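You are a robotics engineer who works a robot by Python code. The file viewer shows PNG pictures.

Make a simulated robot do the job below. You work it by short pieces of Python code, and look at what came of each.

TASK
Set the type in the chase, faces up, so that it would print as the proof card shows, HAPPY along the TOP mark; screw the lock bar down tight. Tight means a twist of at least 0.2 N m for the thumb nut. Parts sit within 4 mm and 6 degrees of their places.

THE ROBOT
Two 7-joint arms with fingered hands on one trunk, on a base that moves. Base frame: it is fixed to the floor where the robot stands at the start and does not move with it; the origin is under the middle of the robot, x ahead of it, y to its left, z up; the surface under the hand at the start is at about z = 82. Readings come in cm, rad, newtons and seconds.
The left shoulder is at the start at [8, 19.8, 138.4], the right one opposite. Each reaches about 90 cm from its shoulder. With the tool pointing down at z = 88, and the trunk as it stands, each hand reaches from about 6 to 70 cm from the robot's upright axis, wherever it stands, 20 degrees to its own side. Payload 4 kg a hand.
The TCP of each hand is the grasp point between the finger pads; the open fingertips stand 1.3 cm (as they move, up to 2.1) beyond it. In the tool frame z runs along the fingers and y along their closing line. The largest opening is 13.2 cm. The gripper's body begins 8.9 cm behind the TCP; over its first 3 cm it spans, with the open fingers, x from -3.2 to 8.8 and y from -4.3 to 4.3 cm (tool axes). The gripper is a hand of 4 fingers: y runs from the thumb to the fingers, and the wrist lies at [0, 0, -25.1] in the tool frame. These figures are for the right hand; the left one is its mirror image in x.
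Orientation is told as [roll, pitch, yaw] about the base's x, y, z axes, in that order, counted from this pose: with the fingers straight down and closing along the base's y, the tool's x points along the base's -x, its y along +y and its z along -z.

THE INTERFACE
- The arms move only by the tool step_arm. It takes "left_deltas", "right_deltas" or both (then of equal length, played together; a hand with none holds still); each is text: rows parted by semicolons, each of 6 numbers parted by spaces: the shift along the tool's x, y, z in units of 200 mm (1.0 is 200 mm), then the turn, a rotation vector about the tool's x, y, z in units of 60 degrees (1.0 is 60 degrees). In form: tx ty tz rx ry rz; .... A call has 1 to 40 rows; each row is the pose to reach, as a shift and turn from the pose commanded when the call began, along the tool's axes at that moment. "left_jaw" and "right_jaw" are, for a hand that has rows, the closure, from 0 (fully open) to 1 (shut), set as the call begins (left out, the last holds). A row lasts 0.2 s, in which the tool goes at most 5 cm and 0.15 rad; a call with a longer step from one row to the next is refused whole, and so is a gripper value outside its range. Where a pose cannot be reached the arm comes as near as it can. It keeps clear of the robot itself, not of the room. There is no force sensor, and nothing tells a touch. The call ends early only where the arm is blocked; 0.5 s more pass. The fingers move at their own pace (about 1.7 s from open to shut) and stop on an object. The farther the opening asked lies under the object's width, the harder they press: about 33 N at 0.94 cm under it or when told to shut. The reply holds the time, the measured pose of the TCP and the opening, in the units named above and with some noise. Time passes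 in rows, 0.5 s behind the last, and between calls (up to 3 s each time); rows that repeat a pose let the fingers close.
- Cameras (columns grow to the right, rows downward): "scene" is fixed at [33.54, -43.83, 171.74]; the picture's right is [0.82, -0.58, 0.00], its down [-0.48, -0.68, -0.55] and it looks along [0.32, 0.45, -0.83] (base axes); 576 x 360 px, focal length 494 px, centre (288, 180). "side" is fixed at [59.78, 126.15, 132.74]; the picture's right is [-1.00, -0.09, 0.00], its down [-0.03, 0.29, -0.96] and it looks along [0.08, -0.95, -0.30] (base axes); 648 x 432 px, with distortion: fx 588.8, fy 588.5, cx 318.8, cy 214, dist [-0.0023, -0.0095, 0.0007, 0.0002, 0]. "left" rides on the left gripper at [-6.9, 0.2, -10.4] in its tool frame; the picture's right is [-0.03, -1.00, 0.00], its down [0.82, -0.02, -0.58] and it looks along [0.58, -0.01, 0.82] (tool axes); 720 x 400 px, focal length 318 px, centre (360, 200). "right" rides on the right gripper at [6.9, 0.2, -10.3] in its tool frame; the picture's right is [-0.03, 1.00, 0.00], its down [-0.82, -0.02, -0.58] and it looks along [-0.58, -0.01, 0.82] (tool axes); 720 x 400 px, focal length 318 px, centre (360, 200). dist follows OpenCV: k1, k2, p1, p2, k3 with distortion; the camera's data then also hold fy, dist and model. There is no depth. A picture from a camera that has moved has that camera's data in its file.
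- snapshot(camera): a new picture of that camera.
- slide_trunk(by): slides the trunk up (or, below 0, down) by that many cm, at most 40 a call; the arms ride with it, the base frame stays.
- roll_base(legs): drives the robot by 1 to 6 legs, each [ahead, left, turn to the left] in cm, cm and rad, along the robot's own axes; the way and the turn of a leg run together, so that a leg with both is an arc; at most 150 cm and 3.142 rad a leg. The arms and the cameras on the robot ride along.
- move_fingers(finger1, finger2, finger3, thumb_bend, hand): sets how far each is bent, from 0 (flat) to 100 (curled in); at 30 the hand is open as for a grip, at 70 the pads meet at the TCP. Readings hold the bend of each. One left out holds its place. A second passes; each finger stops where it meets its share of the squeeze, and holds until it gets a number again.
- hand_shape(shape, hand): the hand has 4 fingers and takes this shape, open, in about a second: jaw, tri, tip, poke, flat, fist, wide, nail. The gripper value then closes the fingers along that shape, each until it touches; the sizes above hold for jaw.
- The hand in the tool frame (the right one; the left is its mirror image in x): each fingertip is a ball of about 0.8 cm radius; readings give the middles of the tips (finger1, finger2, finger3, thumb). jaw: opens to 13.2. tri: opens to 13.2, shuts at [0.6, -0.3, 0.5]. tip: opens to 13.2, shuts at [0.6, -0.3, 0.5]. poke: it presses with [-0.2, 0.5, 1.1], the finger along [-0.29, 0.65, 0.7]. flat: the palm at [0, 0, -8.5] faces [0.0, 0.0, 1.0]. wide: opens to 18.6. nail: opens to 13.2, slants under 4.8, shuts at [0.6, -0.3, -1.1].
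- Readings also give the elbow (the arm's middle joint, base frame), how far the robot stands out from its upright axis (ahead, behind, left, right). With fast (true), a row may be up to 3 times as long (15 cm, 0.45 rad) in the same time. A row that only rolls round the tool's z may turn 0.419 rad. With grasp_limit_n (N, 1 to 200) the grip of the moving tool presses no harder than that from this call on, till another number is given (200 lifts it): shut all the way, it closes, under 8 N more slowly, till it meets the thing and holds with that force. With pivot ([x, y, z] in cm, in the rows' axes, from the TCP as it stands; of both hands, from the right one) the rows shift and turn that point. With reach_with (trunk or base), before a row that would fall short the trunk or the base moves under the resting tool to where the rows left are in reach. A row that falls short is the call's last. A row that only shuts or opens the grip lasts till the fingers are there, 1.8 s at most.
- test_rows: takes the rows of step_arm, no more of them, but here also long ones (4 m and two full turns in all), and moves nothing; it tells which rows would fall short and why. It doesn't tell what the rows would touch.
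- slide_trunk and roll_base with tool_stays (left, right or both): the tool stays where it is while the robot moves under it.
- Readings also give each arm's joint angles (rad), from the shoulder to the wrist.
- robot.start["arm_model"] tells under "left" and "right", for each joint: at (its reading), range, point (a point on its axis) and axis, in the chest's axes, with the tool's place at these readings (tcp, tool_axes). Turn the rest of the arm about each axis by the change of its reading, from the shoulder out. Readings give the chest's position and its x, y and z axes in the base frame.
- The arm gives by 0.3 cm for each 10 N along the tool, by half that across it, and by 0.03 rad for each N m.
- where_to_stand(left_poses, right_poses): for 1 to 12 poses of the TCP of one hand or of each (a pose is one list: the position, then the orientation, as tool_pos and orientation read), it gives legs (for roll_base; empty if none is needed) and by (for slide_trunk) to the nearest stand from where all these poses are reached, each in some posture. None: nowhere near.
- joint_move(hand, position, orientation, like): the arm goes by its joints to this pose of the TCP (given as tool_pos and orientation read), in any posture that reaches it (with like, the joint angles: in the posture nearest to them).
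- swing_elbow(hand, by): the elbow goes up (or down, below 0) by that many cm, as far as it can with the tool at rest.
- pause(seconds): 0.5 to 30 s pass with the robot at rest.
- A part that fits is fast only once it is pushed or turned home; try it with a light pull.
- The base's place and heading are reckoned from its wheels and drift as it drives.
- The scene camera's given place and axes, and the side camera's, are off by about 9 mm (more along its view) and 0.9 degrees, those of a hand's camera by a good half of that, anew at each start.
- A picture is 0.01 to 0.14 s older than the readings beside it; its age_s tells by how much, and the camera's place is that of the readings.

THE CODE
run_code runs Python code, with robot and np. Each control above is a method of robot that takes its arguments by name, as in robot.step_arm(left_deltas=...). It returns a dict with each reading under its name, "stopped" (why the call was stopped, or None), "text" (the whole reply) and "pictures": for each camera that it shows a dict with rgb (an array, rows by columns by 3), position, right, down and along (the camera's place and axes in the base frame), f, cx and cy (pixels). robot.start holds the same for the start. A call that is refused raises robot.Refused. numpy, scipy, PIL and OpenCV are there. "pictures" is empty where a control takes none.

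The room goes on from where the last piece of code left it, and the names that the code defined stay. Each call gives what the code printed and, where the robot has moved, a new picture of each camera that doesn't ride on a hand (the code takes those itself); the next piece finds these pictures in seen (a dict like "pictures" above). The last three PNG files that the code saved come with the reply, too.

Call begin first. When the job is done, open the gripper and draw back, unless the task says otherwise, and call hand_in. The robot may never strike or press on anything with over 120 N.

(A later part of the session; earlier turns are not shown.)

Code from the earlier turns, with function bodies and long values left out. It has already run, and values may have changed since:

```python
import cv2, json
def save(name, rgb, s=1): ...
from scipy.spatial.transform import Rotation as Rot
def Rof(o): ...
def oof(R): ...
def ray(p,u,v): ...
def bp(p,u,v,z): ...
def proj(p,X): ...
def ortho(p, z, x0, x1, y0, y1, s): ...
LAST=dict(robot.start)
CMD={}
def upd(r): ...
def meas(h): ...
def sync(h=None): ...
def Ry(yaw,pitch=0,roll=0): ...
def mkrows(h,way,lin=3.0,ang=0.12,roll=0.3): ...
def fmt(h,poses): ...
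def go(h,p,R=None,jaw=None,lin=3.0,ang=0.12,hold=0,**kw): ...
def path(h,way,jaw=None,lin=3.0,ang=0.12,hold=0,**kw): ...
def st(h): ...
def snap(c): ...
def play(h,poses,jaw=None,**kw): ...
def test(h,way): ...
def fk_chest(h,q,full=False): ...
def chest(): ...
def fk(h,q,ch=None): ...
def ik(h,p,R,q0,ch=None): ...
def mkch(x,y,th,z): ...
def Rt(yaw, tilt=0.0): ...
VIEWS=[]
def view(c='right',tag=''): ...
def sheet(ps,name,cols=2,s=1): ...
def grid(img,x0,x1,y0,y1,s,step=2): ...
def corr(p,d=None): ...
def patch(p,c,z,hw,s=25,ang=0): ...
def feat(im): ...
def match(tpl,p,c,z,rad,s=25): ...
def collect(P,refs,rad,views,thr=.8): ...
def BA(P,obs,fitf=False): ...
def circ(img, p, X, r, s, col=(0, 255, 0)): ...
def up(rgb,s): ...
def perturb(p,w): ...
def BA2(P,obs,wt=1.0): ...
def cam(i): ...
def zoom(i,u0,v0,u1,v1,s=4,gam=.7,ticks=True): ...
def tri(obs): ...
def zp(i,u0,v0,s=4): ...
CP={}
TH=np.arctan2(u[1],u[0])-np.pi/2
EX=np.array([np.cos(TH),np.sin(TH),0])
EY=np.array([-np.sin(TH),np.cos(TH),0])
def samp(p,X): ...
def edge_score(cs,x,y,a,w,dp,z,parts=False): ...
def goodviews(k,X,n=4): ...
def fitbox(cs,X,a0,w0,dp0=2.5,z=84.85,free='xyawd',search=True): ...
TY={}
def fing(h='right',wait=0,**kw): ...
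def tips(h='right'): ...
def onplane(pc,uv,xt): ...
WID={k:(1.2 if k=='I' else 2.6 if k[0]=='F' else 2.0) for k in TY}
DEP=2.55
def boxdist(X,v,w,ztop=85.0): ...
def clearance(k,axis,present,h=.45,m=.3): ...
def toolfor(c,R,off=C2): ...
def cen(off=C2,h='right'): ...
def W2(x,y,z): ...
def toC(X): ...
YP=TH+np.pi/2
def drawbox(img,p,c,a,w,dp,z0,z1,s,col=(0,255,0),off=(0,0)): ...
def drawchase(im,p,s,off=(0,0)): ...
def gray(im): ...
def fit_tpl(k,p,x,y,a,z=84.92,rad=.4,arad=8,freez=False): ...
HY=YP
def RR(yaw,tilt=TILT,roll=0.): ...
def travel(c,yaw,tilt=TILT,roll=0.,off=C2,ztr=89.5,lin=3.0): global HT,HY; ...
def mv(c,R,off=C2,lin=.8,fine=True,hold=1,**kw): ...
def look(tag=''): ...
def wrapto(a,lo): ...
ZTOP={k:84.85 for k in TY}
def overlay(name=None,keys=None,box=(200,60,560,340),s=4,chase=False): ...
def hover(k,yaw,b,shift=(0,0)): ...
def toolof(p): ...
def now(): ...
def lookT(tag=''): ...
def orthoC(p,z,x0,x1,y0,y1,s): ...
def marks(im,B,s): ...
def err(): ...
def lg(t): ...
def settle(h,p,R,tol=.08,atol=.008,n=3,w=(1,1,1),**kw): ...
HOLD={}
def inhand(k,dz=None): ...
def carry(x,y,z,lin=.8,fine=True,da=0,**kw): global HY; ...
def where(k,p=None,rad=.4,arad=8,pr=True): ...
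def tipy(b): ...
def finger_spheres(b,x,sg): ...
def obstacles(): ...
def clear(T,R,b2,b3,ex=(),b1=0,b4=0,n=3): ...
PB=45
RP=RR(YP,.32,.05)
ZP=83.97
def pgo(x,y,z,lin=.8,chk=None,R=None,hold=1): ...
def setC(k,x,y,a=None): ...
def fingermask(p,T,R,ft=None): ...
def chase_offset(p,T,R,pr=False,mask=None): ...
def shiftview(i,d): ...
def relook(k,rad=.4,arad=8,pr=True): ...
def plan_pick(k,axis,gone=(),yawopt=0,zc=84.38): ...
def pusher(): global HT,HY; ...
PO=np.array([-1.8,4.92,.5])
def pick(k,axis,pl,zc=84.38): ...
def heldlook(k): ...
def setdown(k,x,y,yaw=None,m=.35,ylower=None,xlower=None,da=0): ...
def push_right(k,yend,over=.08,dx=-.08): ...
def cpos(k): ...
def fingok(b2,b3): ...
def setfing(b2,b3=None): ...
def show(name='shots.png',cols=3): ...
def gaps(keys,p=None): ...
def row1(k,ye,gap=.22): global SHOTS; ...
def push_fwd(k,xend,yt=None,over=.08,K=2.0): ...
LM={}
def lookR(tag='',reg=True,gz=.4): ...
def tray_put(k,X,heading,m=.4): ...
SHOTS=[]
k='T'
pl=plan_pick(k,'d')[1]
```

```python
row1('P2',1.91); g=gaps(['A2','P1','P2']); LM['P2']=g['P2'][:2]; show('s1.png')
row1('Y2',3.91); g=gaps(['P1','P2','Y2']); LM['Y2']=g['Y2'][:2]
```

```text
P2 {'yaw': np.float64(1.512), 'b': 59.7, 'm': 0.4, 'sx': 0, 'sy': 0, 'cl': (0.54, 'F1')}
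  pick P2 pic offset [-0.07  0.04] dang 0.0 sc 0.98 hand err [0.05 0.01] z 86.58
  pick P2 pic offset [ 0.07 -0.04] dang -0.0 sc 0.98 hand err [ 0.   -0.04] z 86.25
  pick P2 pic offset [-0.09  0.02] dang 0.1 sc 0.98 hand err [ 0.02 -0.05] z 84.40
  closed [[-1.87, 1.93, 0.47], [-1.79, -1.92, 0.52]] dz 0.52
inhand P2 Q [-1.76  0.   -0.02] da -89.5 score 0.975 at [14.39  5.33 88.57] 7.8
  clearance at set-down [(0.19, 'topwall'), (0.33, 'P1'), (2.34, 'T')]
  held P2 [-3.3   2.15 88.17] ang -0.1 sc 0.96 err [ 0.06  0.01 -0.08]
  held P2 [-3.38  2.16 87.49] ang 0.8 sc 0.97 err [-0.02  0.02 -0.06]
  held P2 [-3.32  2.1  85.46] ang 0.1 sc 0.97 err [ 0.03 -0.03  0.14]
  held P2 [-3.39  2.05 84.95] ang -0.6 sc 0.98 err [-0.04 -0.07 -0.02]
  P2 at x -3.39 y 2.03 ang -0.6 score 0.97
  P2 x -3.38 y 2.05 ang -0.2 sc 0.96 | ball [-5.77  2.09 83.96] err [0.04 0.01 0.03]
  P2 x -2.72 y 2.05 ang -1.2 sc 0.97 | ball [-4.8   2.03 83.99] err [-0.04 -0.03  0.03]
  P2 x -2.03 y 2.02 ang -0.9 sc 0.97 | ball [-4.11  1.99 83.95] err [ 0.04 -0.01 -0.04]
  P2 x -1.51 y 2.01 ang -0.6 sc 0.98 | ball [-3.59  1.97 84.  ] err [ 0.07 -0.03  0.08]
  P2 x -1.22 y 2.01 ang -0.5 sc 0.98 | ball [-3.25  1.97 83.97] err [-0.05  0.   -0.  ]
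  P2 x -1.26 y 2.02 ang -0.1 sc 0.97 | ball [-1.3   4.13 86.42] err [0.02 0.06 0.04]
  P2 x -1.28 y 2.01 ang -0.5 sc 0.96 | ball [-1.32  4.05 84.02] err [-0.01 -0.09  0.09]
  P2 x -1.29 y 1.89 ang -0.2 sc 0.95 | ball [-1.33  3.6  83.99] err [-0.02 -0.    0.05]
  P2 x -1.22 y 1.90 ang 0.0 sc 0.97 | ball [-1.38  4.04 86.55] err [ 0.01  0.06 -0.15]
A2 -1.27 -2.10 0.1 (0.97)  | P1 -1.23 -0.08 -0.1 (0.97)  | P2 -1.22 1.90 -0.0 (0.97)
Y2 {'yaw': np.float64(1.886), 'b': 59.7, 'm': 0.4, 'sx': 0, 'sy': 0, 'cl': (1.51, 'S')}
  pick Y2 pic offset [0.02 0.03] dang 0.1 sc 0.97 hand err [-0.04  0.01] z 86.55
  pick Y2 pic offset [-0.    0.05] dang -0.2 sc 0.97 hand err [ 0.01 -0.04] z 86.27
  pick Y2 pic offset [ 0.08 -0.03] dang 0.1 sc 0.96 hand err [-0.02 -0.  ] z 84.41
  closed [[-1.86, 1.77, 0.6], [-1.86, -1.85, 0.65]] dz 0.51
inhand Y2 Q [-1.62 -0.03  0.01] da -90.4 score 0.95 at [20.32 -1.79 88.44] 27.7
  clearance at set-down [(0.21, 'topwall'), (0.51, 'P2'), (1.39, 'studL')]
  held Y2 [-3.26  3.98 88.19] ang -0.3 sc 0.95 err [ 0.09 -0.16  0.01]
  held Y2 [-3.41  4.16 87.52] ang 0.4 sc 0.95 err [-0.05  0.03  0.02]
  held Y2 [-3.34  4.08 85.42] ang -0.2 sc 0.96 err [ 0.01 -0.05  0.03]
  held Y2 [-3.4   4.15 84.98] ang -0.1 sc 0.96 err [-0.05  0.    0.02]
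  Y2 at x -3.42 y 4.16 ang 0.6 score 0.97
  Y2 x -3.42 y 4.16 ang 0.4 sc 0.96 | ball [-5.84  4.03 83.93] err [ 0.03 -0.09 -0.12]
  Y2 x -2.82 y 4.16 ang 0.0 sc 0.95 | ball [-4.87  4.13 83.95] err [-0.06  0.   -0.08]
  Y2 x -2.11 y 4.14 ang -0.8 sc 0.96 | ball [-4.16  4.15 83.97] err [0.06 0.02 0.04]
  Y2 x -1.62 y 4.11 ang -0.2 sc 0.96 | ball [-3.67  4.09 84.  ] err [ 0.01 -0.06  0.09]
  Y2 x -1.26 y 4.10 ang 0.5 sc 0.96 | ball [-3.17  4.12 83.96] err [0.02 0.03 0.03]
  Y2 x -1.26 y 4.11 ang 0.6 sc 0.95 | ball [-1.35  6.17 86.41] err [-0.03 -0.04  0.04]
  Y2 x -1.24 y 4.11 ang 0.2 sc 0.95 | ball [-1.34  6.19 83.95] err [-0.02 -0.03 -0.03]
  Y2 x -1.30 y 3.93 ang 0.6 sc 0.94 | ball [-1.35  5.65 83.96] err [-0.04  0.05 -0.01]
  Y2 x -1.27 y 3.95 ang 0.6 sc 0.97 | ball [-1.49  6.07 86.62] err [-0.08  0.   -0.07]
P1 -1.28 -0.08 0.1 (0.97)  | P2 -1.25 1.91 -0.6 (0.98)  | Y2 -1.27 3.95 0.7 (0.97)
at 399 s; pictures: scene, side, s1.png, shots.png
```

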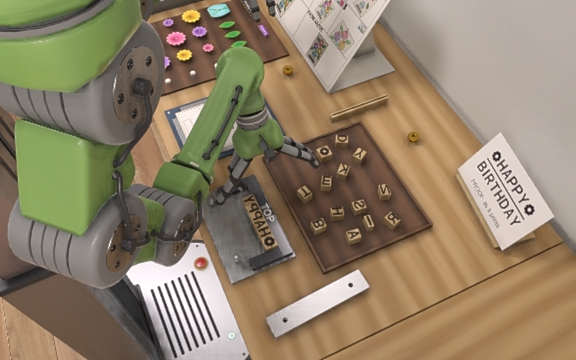

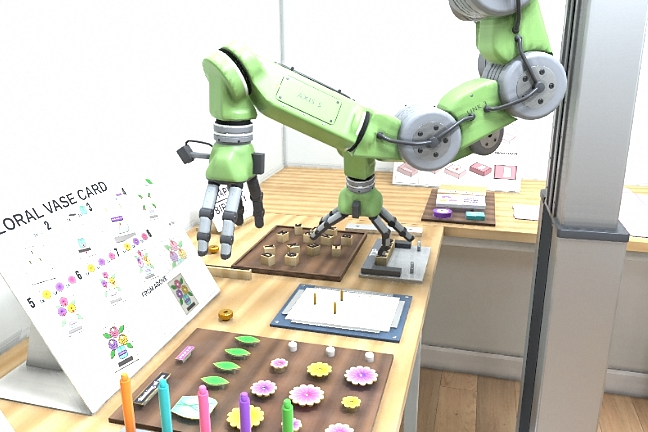

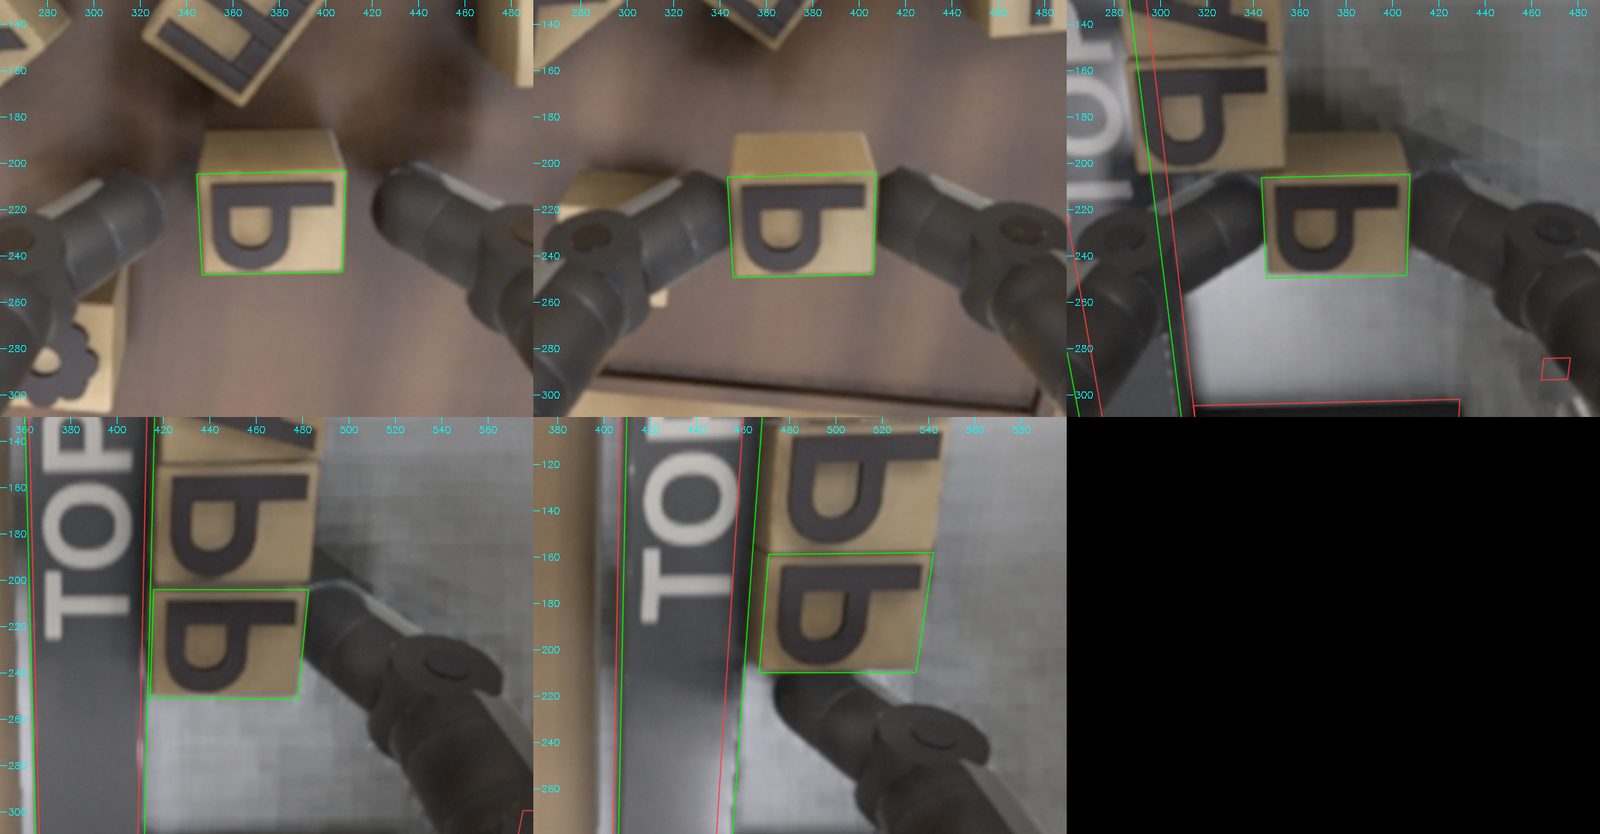

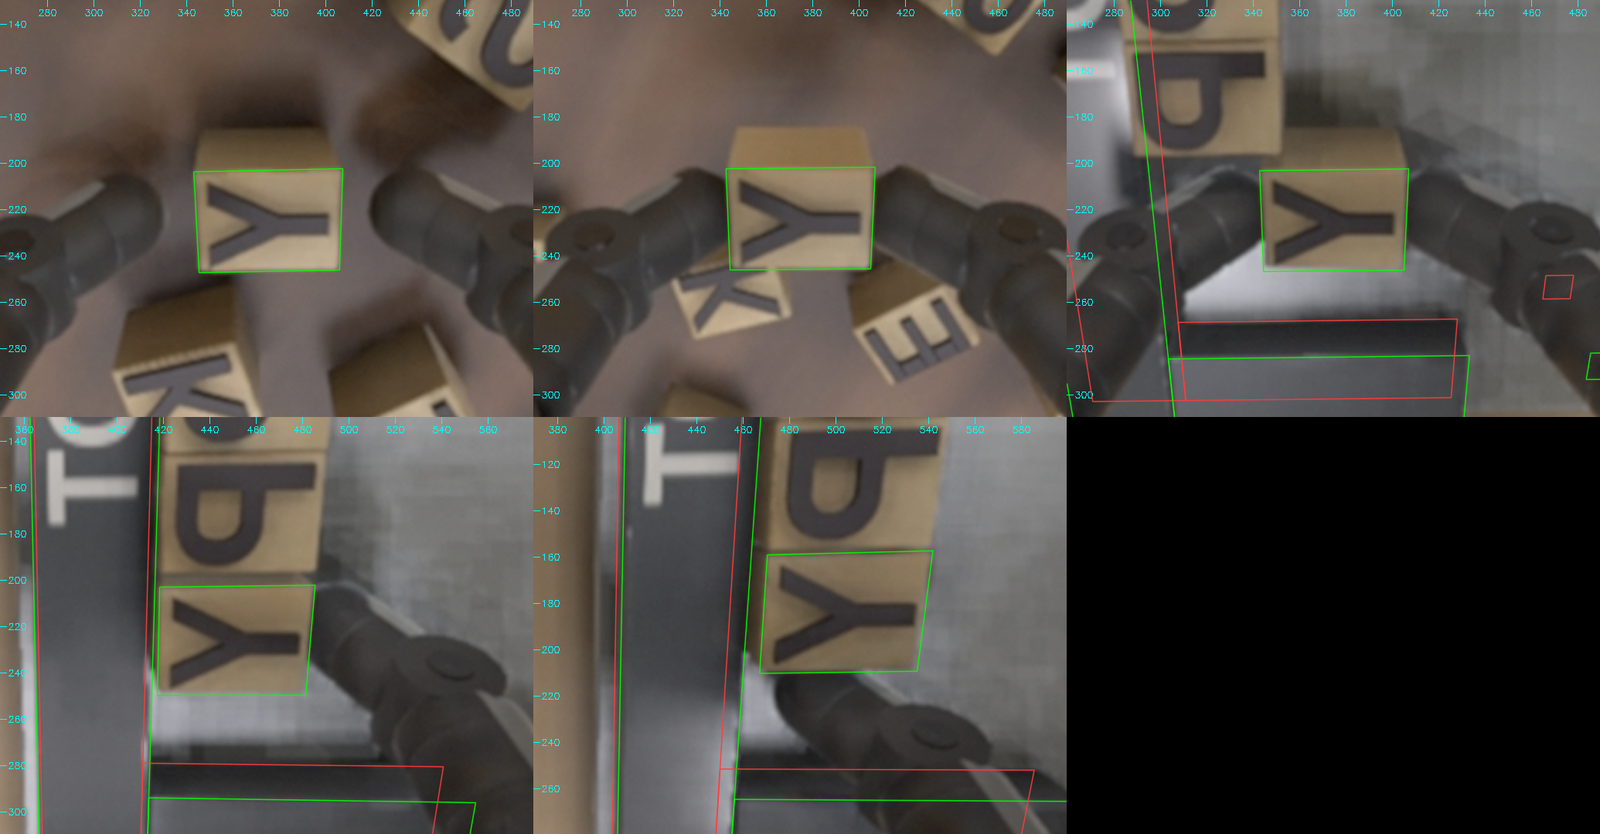

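```python
ims=[]
for y,z in [(9.5,87.5),(12,87.5)]:
    pgo(-6.5,y,z,lin=1.5); p,_=lookR('slot'); print(toC(p['position'])); gaps(['P2','Y2'],p)
    for zz in (84.87,83.95):
        Bq=(-4,1.5,1.5,10.5); im=orthoC(p,zz,*Bq,90)
        for yy in (4.93,7.75): cv2.line(im,(int((Bq[3]-yy)*90),0),(int((Bq[3]-yy)*90),160),(0,255,0),1); cv2.line(im,(int((Bq[3]-yy)*90),330),(int((Bq[3]-yy)*90),420),(0,255,0),1)
        ims.append(im)
sheet(ims,'a.png',2)
print(plan_pick('F1','d'))
for x,y in [(-4.1,6.0),(-4.1,6.4),(-3.9,6.4),(-3.35,6.35)]:
    R=RR(YP); print(x,y,clear(toolfor(W2(x,y,84.97),R,np.array([-1.7,0,0])),R,62.5,62.5,ex=['F1','plate']),clear(toolfor(W2(x,y,84.97),R,np.array([-1.7,0,0])),R,60,60,ex=['F1','plate']))
print(clear(toolfor(W2(-5.73,6.35,ZP),RP,PO),RP,PB,0))
```

```text
[ -1.72048278   4.67489374 100.30119123]
P2 -1.23 1.88 -0.1 (0.99)  | Y2 -1.24 3.92 0.4 (0.99)
[ -1.74417054   7.06780228 100.35525747]
P2 0.37 0.53 33.5 (0.71)  | Y2 -1.25 3.72 0.1 (0.98)
(0.3, {'yaw': np.float64(2.971), 'b': 59.7, 'm': 0.4, 'sx': 0, 'sy': 0, 'cl': (0.94, 'K')})
-4.1 6.0 [(-0.23, 'studL'), (0.47, 'Y2'), (0.97, 'topwall')] [(-0.31, 'studL'), (0.47, 'Y2'), (0.71, 'topwall')]
-4.1 6.4 [(-0.33, 'studL'), (0.65, 'wallL'), (0.87, 'Y2')] [(-0.41, 'studL'), (0.65, 'wallL'), (0.71, 'topwall')]
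-3.9 6.4 [(-0.2, 'studL'), (0.65, 'wallL'), (0.84, 'topwall')] [(-0.38, 'studL'), (0.58, 'topwall'), (0.65, 'wallL')]
-3.35 6.35 [(0.26, 'studL'), (0.46, 'topwall'), (0.69, 'wallL')] [(-0.05, 'studL'), (0.19, 'topwall'), (0.69, 'wallL')]
[(0.17, 'plate'), (0.28, 'studL'), (0.53, 'wallL')]
at 402 s; pictures: scene, side, a.png
```

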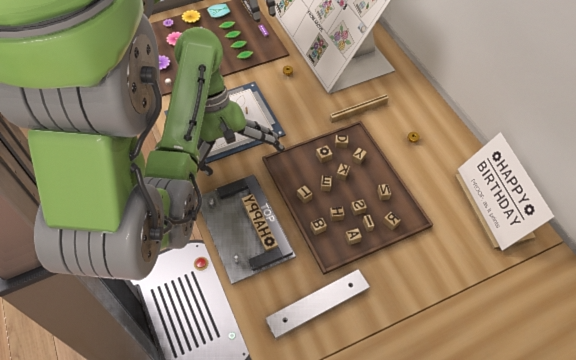

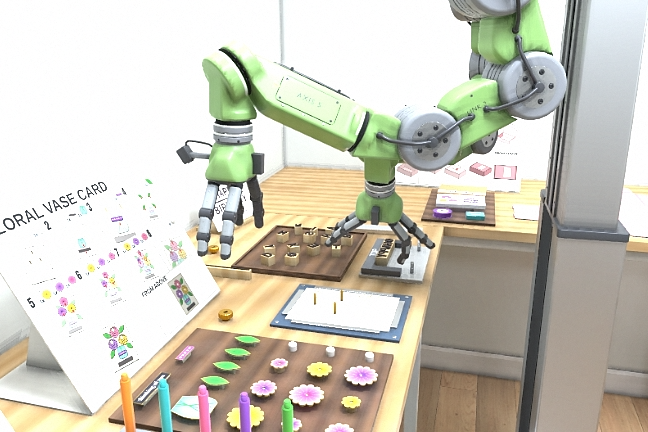

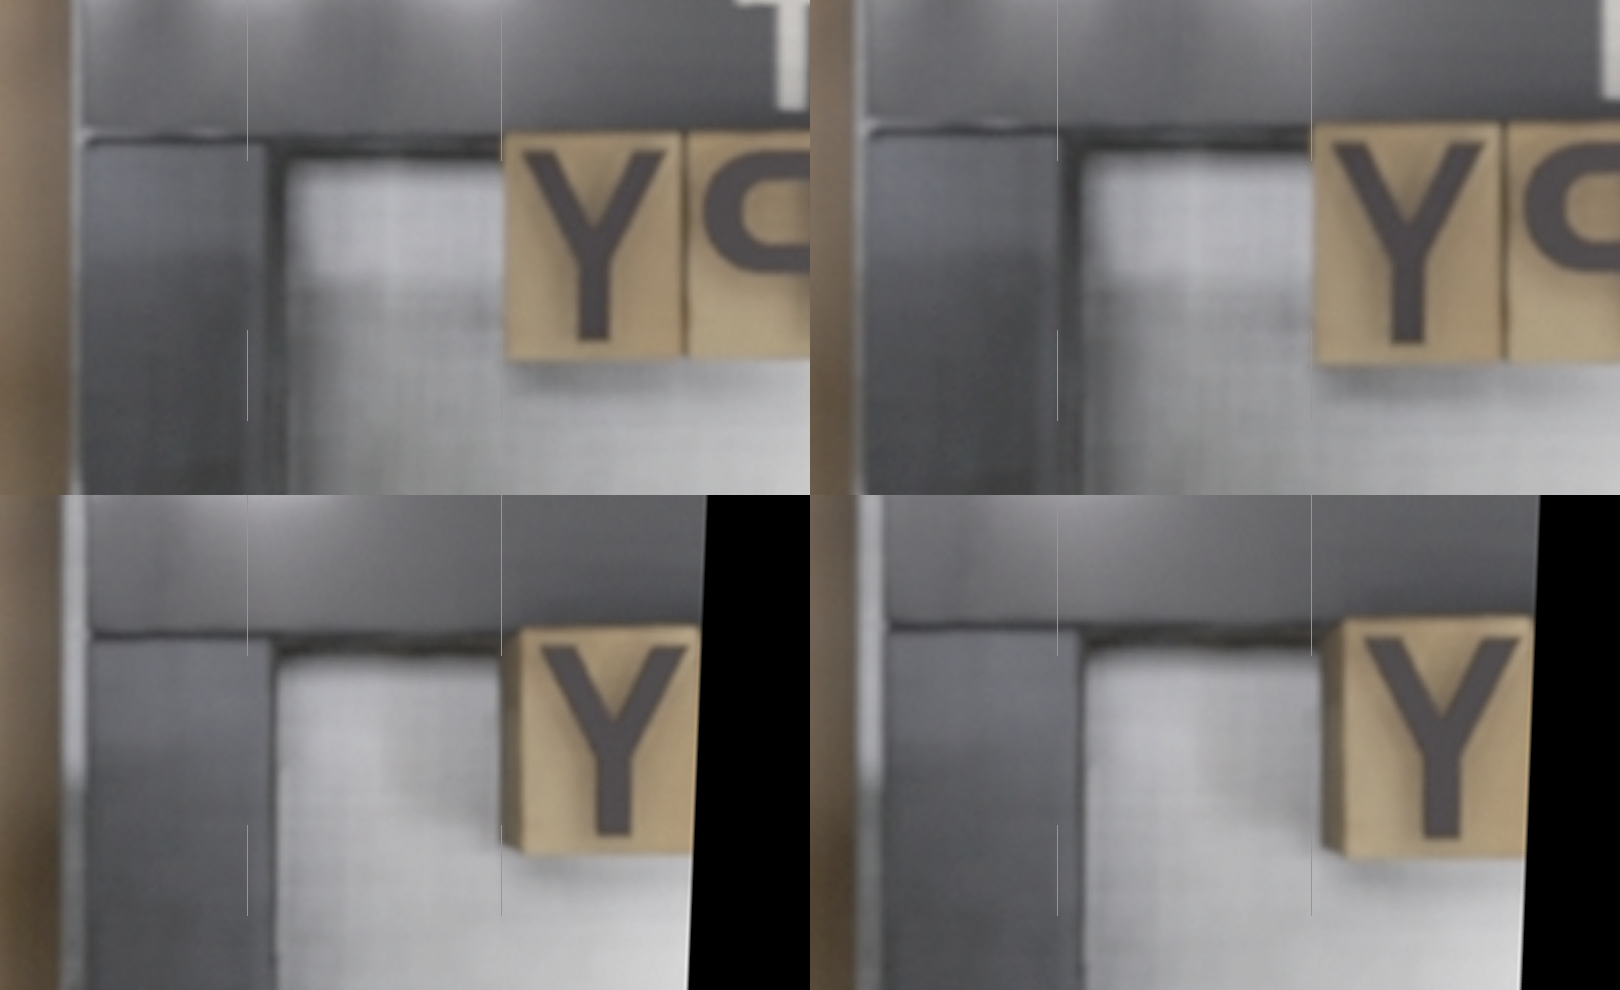

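```python
HW=7.71; setC('Y2',-1.25,3.91,0); LM['Y2']=(-1.25,3.92)
for sx in(0,.25,.4):
    R=RR(YP); Q=np.array([-1.7-sx,0,0]); print(sx,clear(toolfor(W2(-3.27,6.3,84.97),R,Q),R,60.4,60.4,ex=['F1','plate']))
SHOTS=[]; k='F1'; pl=plan_pick(k,'d')[1]; pl['sx']=.3; pick(k,'d',pl)
yaw=wrapto(TH-HOLD['da'],YP-np.pi); R=RR(yaw); print(clear(toolfor(W2(-3.27,6.3,84.97),R,HOLD['Q']),R,60.4,60.4,ex=['F1','plate']))
travel(W2(-3.27,6.5,88.2),yaw,off=HOLD['Q'],ztr=89.8); heldlook(k)
carry(-3.27,6.45,87.5,fine=False); heldlook(k); carry(-3.27,6.42,86.8,fine=False,lin=.4); heldlook(k); SHOTS.append(overlay(None,[k,'Y2'],(260,130,490,310),3,chase=True)); show()
```

```text
0 [(0.07, 'studL'), (0.18, 'topwall'), (0.58, 'Y2')]
0.25 [(0.14, 'studL'), (0.22, 'topwall'), (0.33, 'Y2')]
0.4 [(0.19, 'Y2'), (0.21, 'studL'), (0.24, 'topwall')]
  pick F1 pic offset [-0.05  0.08] dang 0.7 sc 0.98 hand err [-0.19 -0.3 ] z 86.52
  pick F1 pic offset [-0.03 -0.  ] dang 0.3 sc 0.98 hand err [-0.05 -0.02] z 86.18
  pick F1 pic offset [0.06 0.09] dang 0.6 sc 0.97 hand err [0.15 0.01] z 84.50
  closed [[-1.78, 1.9, 0.45], [-1.78, -1.89, 0.51]] dz 0.42
inhand F1 Q [-2.15  0.02 -0.01] da -89.4 score 0.961 at [18.39  8.36 88.47] 91.3
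[(0.11, 'Y2'), (0.23, 'studL'), (0.24, 'topwall')]
  held F1 [-3.31  6.49 88.24] ang -0.8 sc 0.97 err [-0.04 -0.03  0.13]
  held F1 [-3.27  6.37 87.53] ang -0.0 sc 0.97 err [ 0.   -0.08  0.05]
  held F1 [-3.27  6.44 86.82] ang 0.1 sc 0.97 err [-0.    0.03  0.07]
at 421 s; pictures: scene, side, shots.png
```

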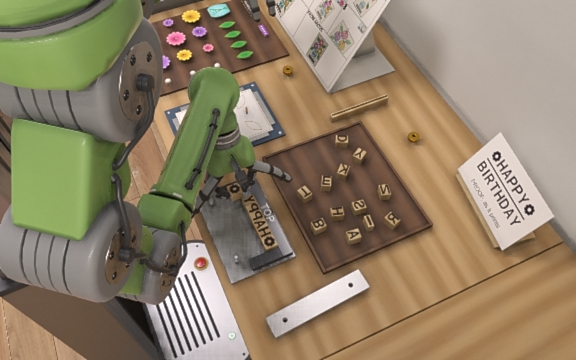

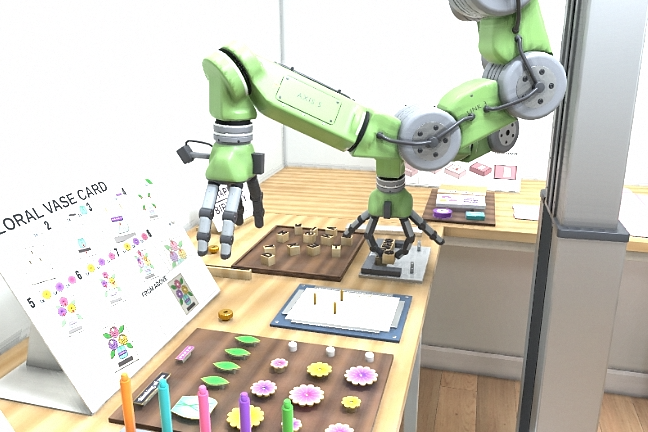

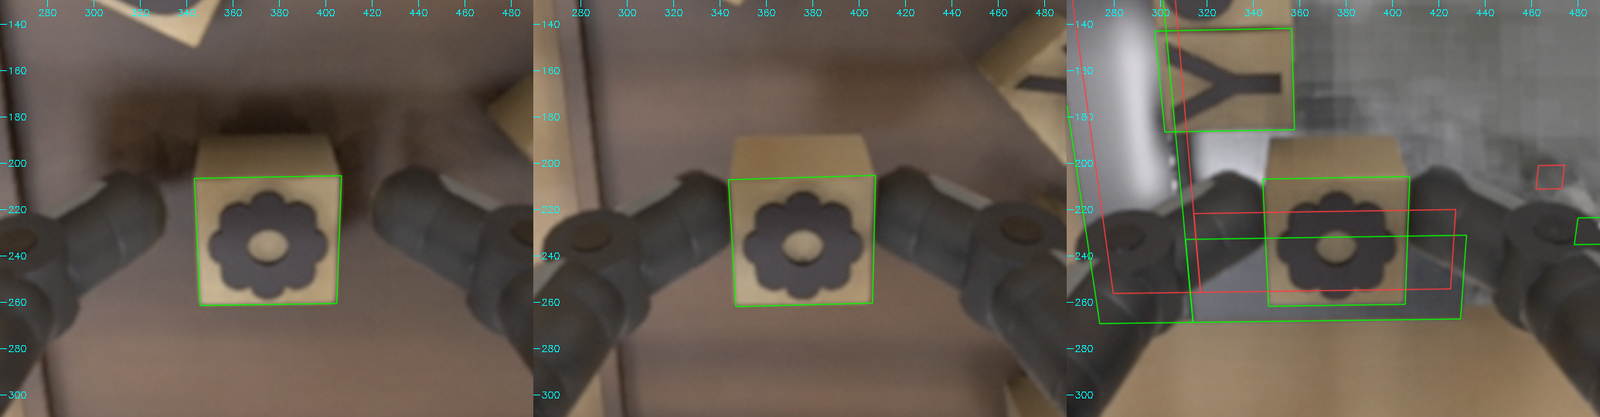

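```python
SHOTS=[]
def ov2(keys,box=(300,140,450,290),s=5):
    i=len(VIEWS)-1; im=zoom(i,*box,s,.8); p=cam(i)
    for k in keys: drawbox(im,p,TY[k],TY[k][2],WID[k],DEP,ZTOP[k]-2.18,ZTOP[k],s,off=np.array(box[:2]))
    return im
carry(-3.27,6.28,86.5,fine=False,lin=.3); c=heldlook(k); SHOTS.append(ov2([k]))
if abs(c[1]-6.28)>.05: carry(-3.27,6.28,86.45,fine=False,lin=.3); c=heldlook(k)
carry(-3.27,6.28,86.0,fine=False,lin=.25); c=heldlook(k); SHOTS.append(ov2([k])); print(HOLD)
if abs(c[2]-86.0)<.12:
    carry(-3.27,6.3,85.5,fine=False,lin=.25); c=heldlook(k); print(HOLD); SHOTS.append(ov2([k]))
show()
```

```text
held F1 [-3.25  6.25 86.46] ang 0.2 sc 0.97 err [ 0.02 -0.02 -0.09]
  held F1 [-3.2   6.3  85.96] ang 0.1 sc 0.97 err [ 0.08  0.02 -0.11]
{'da': np.float64(-1.5727882261961168), 'Q': array([-2.15993841,  0.01951648, -0.00827927]), 'half': 1.275}
  held F1 [-3.34  6.31 85.49] ang 0.1 sc 0.97 err [-0.07  0.01 -0.03]
{'da': np.float64(-1.5727882261961168), 'Q': array([-2.15993841,  0.01951648, -0.00827927]), 'half': 1.275}
at 423 s; pictures: scene, side, shots.png
```

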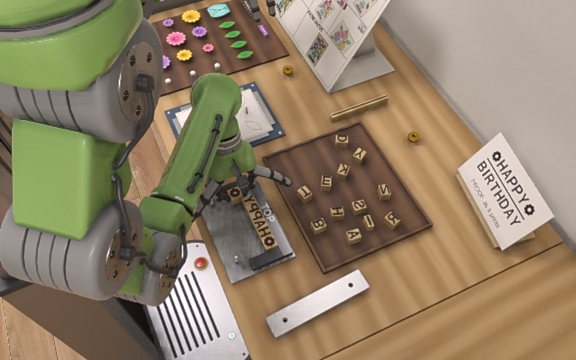

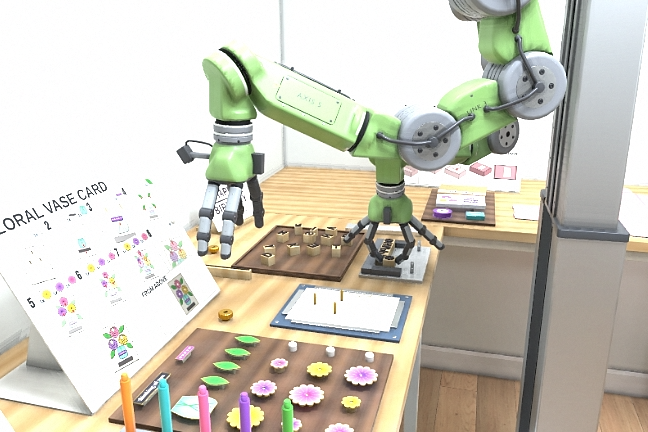

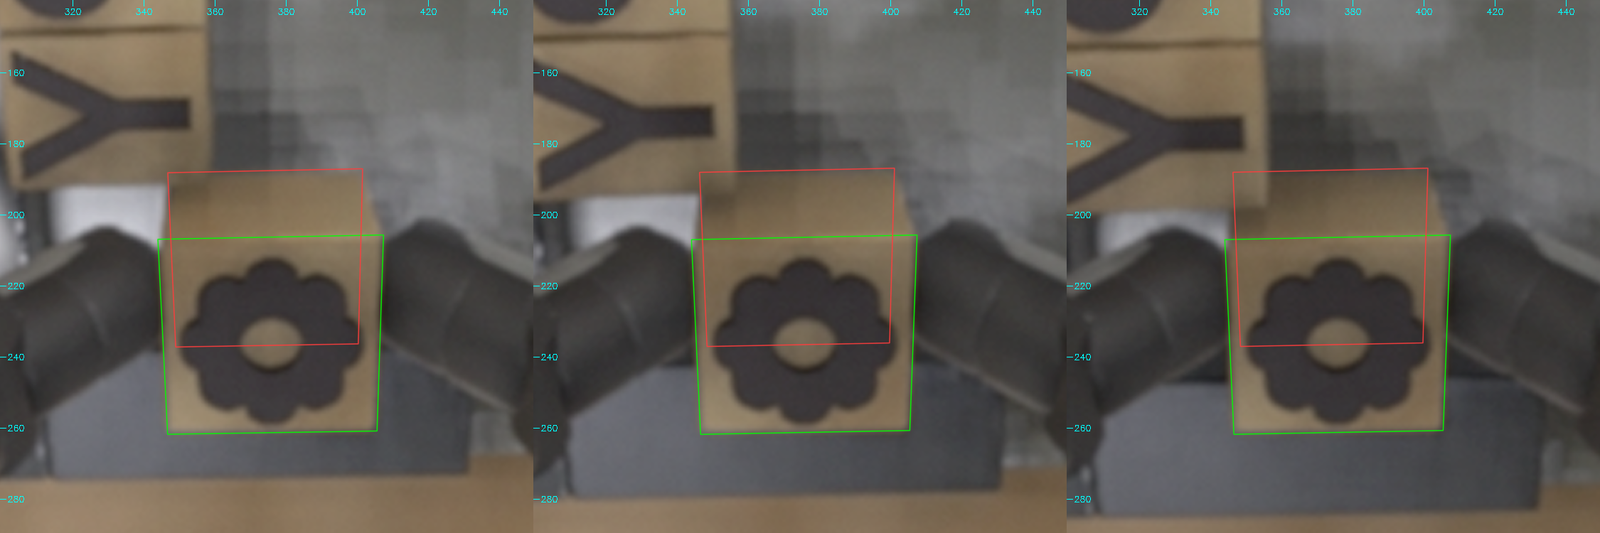

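```python
SHOTS=[]
carry(-3.27,6.31,84.97,fine=False,lin=.3); heldlook(k); fing(finger2=60.4,finger3=60.4); ZTOP[k]=84.88
go('right',CMD['right'][0]+[0,0,2.6],CMD['right'][1],lin=.8,hold=1); p,_=lookR(); where(k,p)
push_fwd(k,-1.25,K=1.2); g=gaps(['P2','Y2','F1']); LM['F1']=g['F1'][:2]
pgo(-8,1,90,lin=2); p,_=lookR(); save('a.png',orthoC(p,84.87,-10,3,-11,11,60)); gaps(['F2','H2','A2','P1','P2','Y2','F1'],p); show()
```

```text
held F1 [-3.22  6.33 84.93] ang 0.3 sc 0.97 err [ 0.04  0.02 -0.13]
  F1 at x -3.18 y 6.25 ang -0.5 score 0.98
  F1 x -3.27 y 6.28 ang -0.6 sc 0.97 | ball [-5.54  6.35 83.98] err [ 0.11  0.06 -0.03]
  F1 x -2.60 y 6.20 ang 0.8 sc 0.96 | ball [-4.64  6.12 83.93] err [ 0.02 -0.15 -0.07]
  F1 x -1.93 y 6.24 ang 1.1 sc 0.97 | ball [-3.99  6.15 83.94] err [ 0.01  0.04 -0.01]
  F1 x -1.25 y 6.29 ang 0.5 sc 0.96 | ball [-3.2   6.21 83.96] err [-0.01  0.02  0.05]
P2 -1.24 1.90 -0.3 (0.98)  | Y2 -1.26 3.92 0.8 (0.98)  | F1 -1.25 6.29 0.3 (0.97)
F2 -1.26 -6.41 0.3 (0.99)  | H2 -1.26 -4.08 1.3 (0.98)  | A2 -1.29 -2.09 0.4 (0.98)  | P1 -1.25 -0.08 0.4 (0.99)  | P2 -1.23 1.90 -0.1 (0.99)  | Y2 -1.25 3.91 0.6 (0.98)  | F1 -1.24 6.28 0.4 (0.98)
at 441 s; pictures: scene, side, a.png, shots.png
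```

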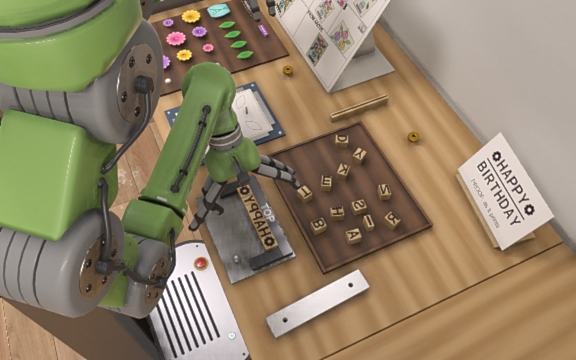

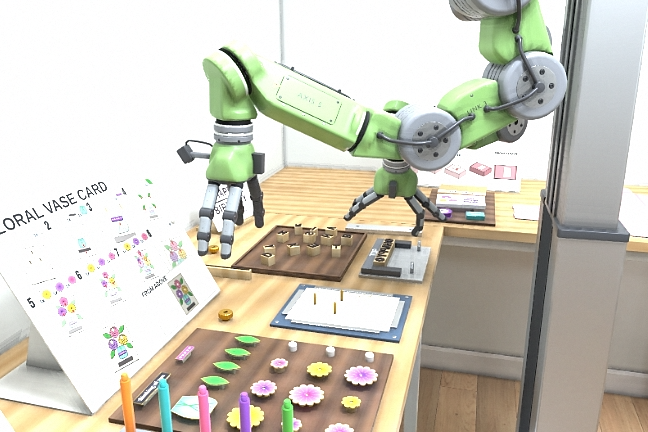

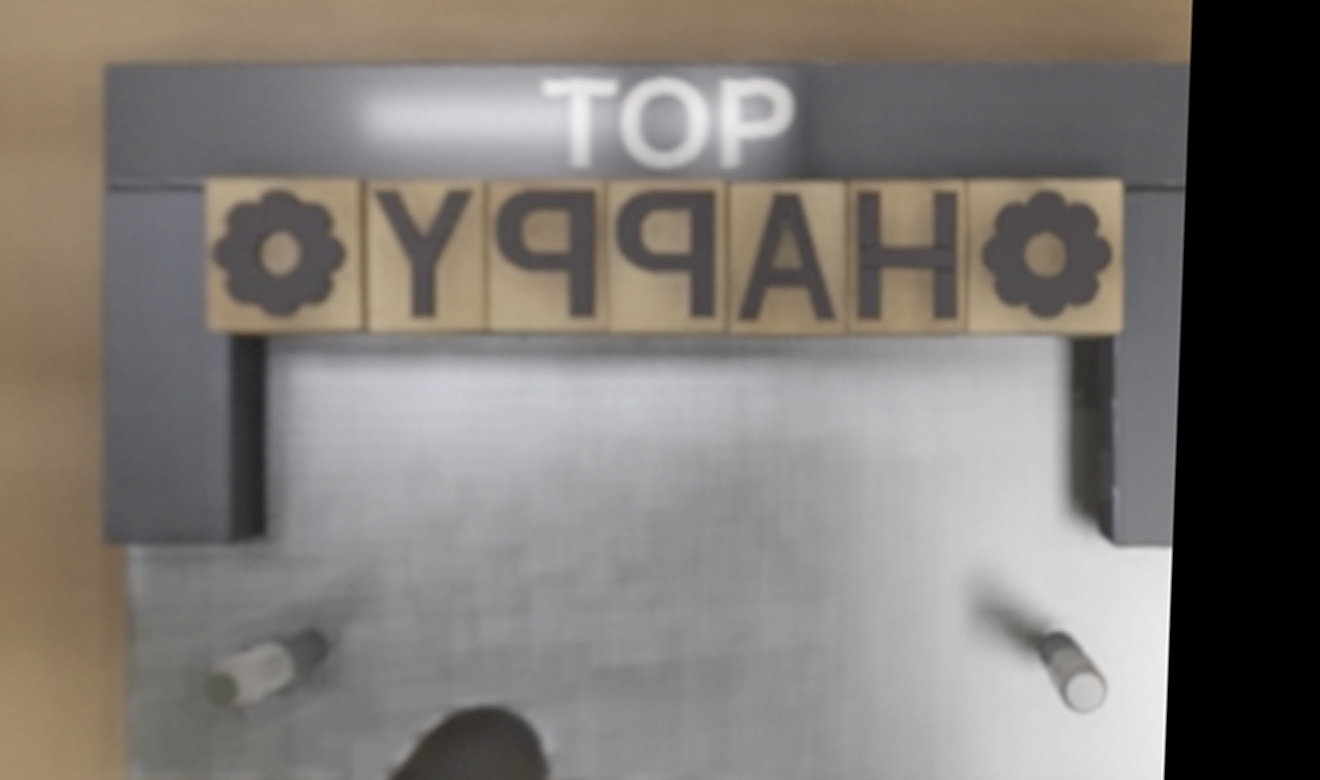

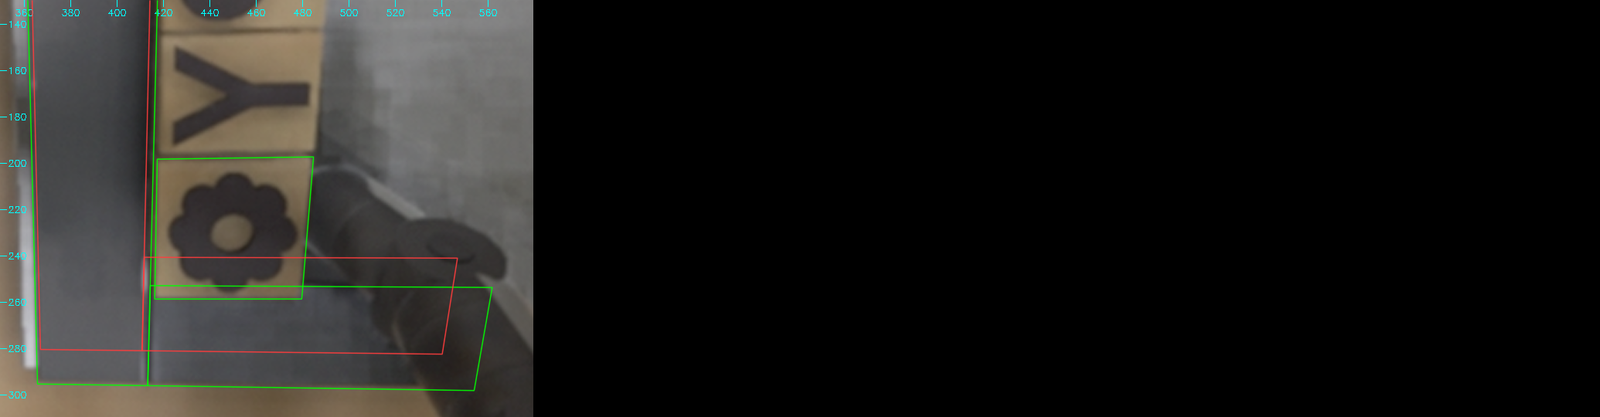

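```python
for k in LM: pass
LM={k:cpos(k) for k in ['F2','H2','A2','P1','P2','Y2','F1']}; print(LM)
setfing(0,0)
n0=len(VIEWS)
for c,yaw,t in [([84,0,93],YP,0.05),([88,2,93],YP-.5,0.0),([87,4,94],TH,0.0)]:
    try:
        travel(c,yaw,tilt=t,ztr=92); lookT('rule'); st('right')
    except RuntimeError as e: print(e)
sheet(VIEWS[n0:],'a.png',2,1.3)
```

```text
{'F2': (np.float64(-1.2648591462364143), np.float64(-6.406043259129275)), 'H2': (np.float64(-1.26190805453799), np.float64(-4.0803260398537535)), 'A2': (np.float64(-1.2936542631967163), np.float64(-2.094342721154659)), 'P1': (np.float64(-1.245168773660184), np.float64(-0.07973926751405909)), 'P2': (np.float64(-1.226293000313107), np.float64(1.899158728577283)), 'Y2': (np.float64(-1.2496368956841555), np.float64(3.9140523377152188)), 'F1': (np.float64(-1.2376782217180566), np.float64(6.279020412779438))}
right pos [83.46, -1.55, 93.59] ori [0.0, 0.053, 1.395] w 18.93 cmd [83.68 -1.74 93.59] [0.    0.05  1.391] q [-0.316, 0.094, 0.74, 0.974, 2.248, 2.3, -0.513] elbow [53.45, -5.15, 114.86] t 449.4
right pos [86.73, 0.96, 93.3] ori [0.001, 0.007, 0.896] w 18.93 cmd [86.87  0.6  93.5 ] [0.    0.    0.891] q [-0.33, 0.283, 0.555, 0.946, 2.337, 2.239, 0.049] elbow [56.34, -4.3, 115.98] t 450.7
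right pos [85.26, 4.57, 94.4] ori [-0.004, 0.003, -0.179] w 18.93 cmd [85.23  4.32 94.5 ] [ 0.    0.   -0.18] q [-0.408, 0.297, 0.461, 1.094, 2.257, 2.358, 1.126] elbow [55.81, -3.08, 114.75] t 453.0
at 453 s; pictures: scene, side, a.png
```

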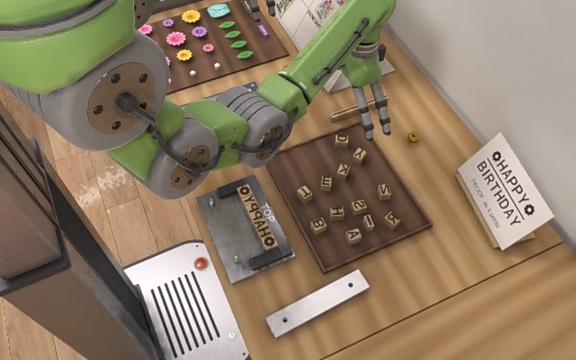

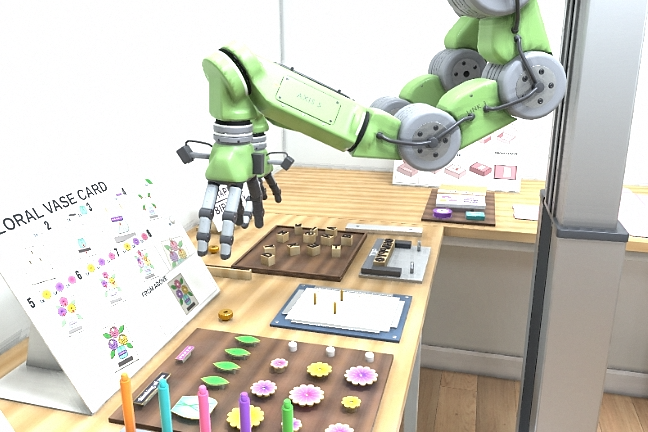

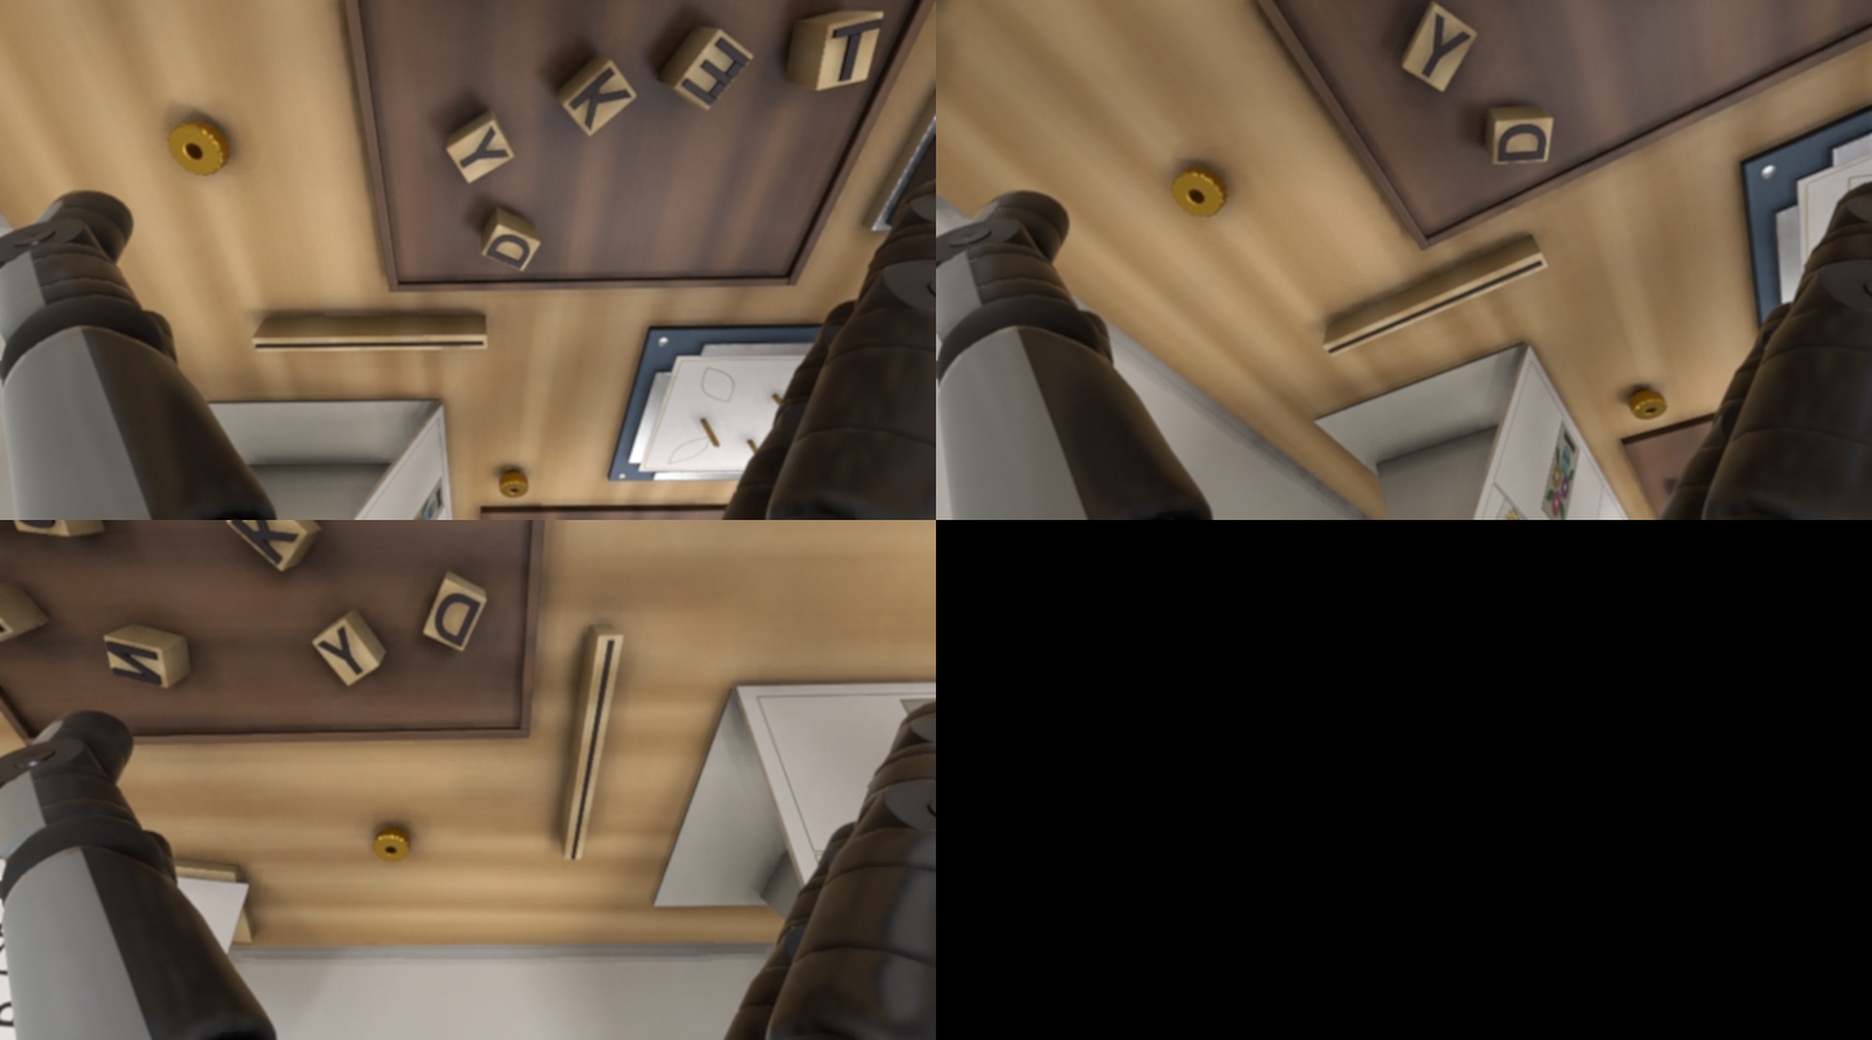

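```python
i1,i2,i3=n0,n0+1,n0+2
def px(i,x,y,ox,oy): return (cam(i),np.array([(x-ox)/1.3-.5,(y-oy)/1.3-.5]))
a=lambda x,y:px(i1,x,y,0,0); b=lambda x,y:px(i2,x,y,936,0); c=lambda x,y:px(i3,x,y,0,520)
for nm,o in dict(near=[a(484,344),b(1542,261),c(610,640)],far=[a(256,346),b(1330,350),c(573,858)],nut1=[a(194,151),b(1197,196),c(391,850)],nut2=[a(513,486),b(1648,408)],board=[a(442,401),b(1527,344),c(738,686)]).items():
    X,e=tri(o); CP[nm]=X; print(nm,np.round(X,2),e)
print(np.linalg.norm(CP['far']-CP['near']),np.degrees(np.arctan2(*(CP['far']-CP['near'])[1::-1])))
cr=(CP['far']+CP['near'])/2; ar=np.arctan2(*(CP['far']-CP['near'])[1::-1])
ims=[]
for i in (i1,i2,i3,7):
    im=patch(cam(i),cr,cr[2]-.07,8.5,60,ar); im=np.ascontiguousarray(im[:,360:660]); n=510
    cv2.rectangle(im,(150-30,int(n-7.6*60)),(150+30,int(n+7.6*60)),(0,255,0),1); ims.append(im)
sheet(ims,'a.png',4)
sheet([zoom(i1,110,70,200,160,8),zoom(i2,160,105,250,195,8)],'b.png',2)
```

```text
near [85.73 10.65 84.08] [1.3 0.9 0.8]
far [100.32   8.    83.95] [1.1 1.  0.1]
nut1 [97.65 -4.36 83.41] [1.  0.4 0.4]
nut2 [87.01 33.76 80.48] [0.3 0.3]
board [90.63 18.41 81.68] [0.2 0.  0.3]
14.826776034944869 -10.300134969193588
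at 453 s; pictures: a.png, b.png
```

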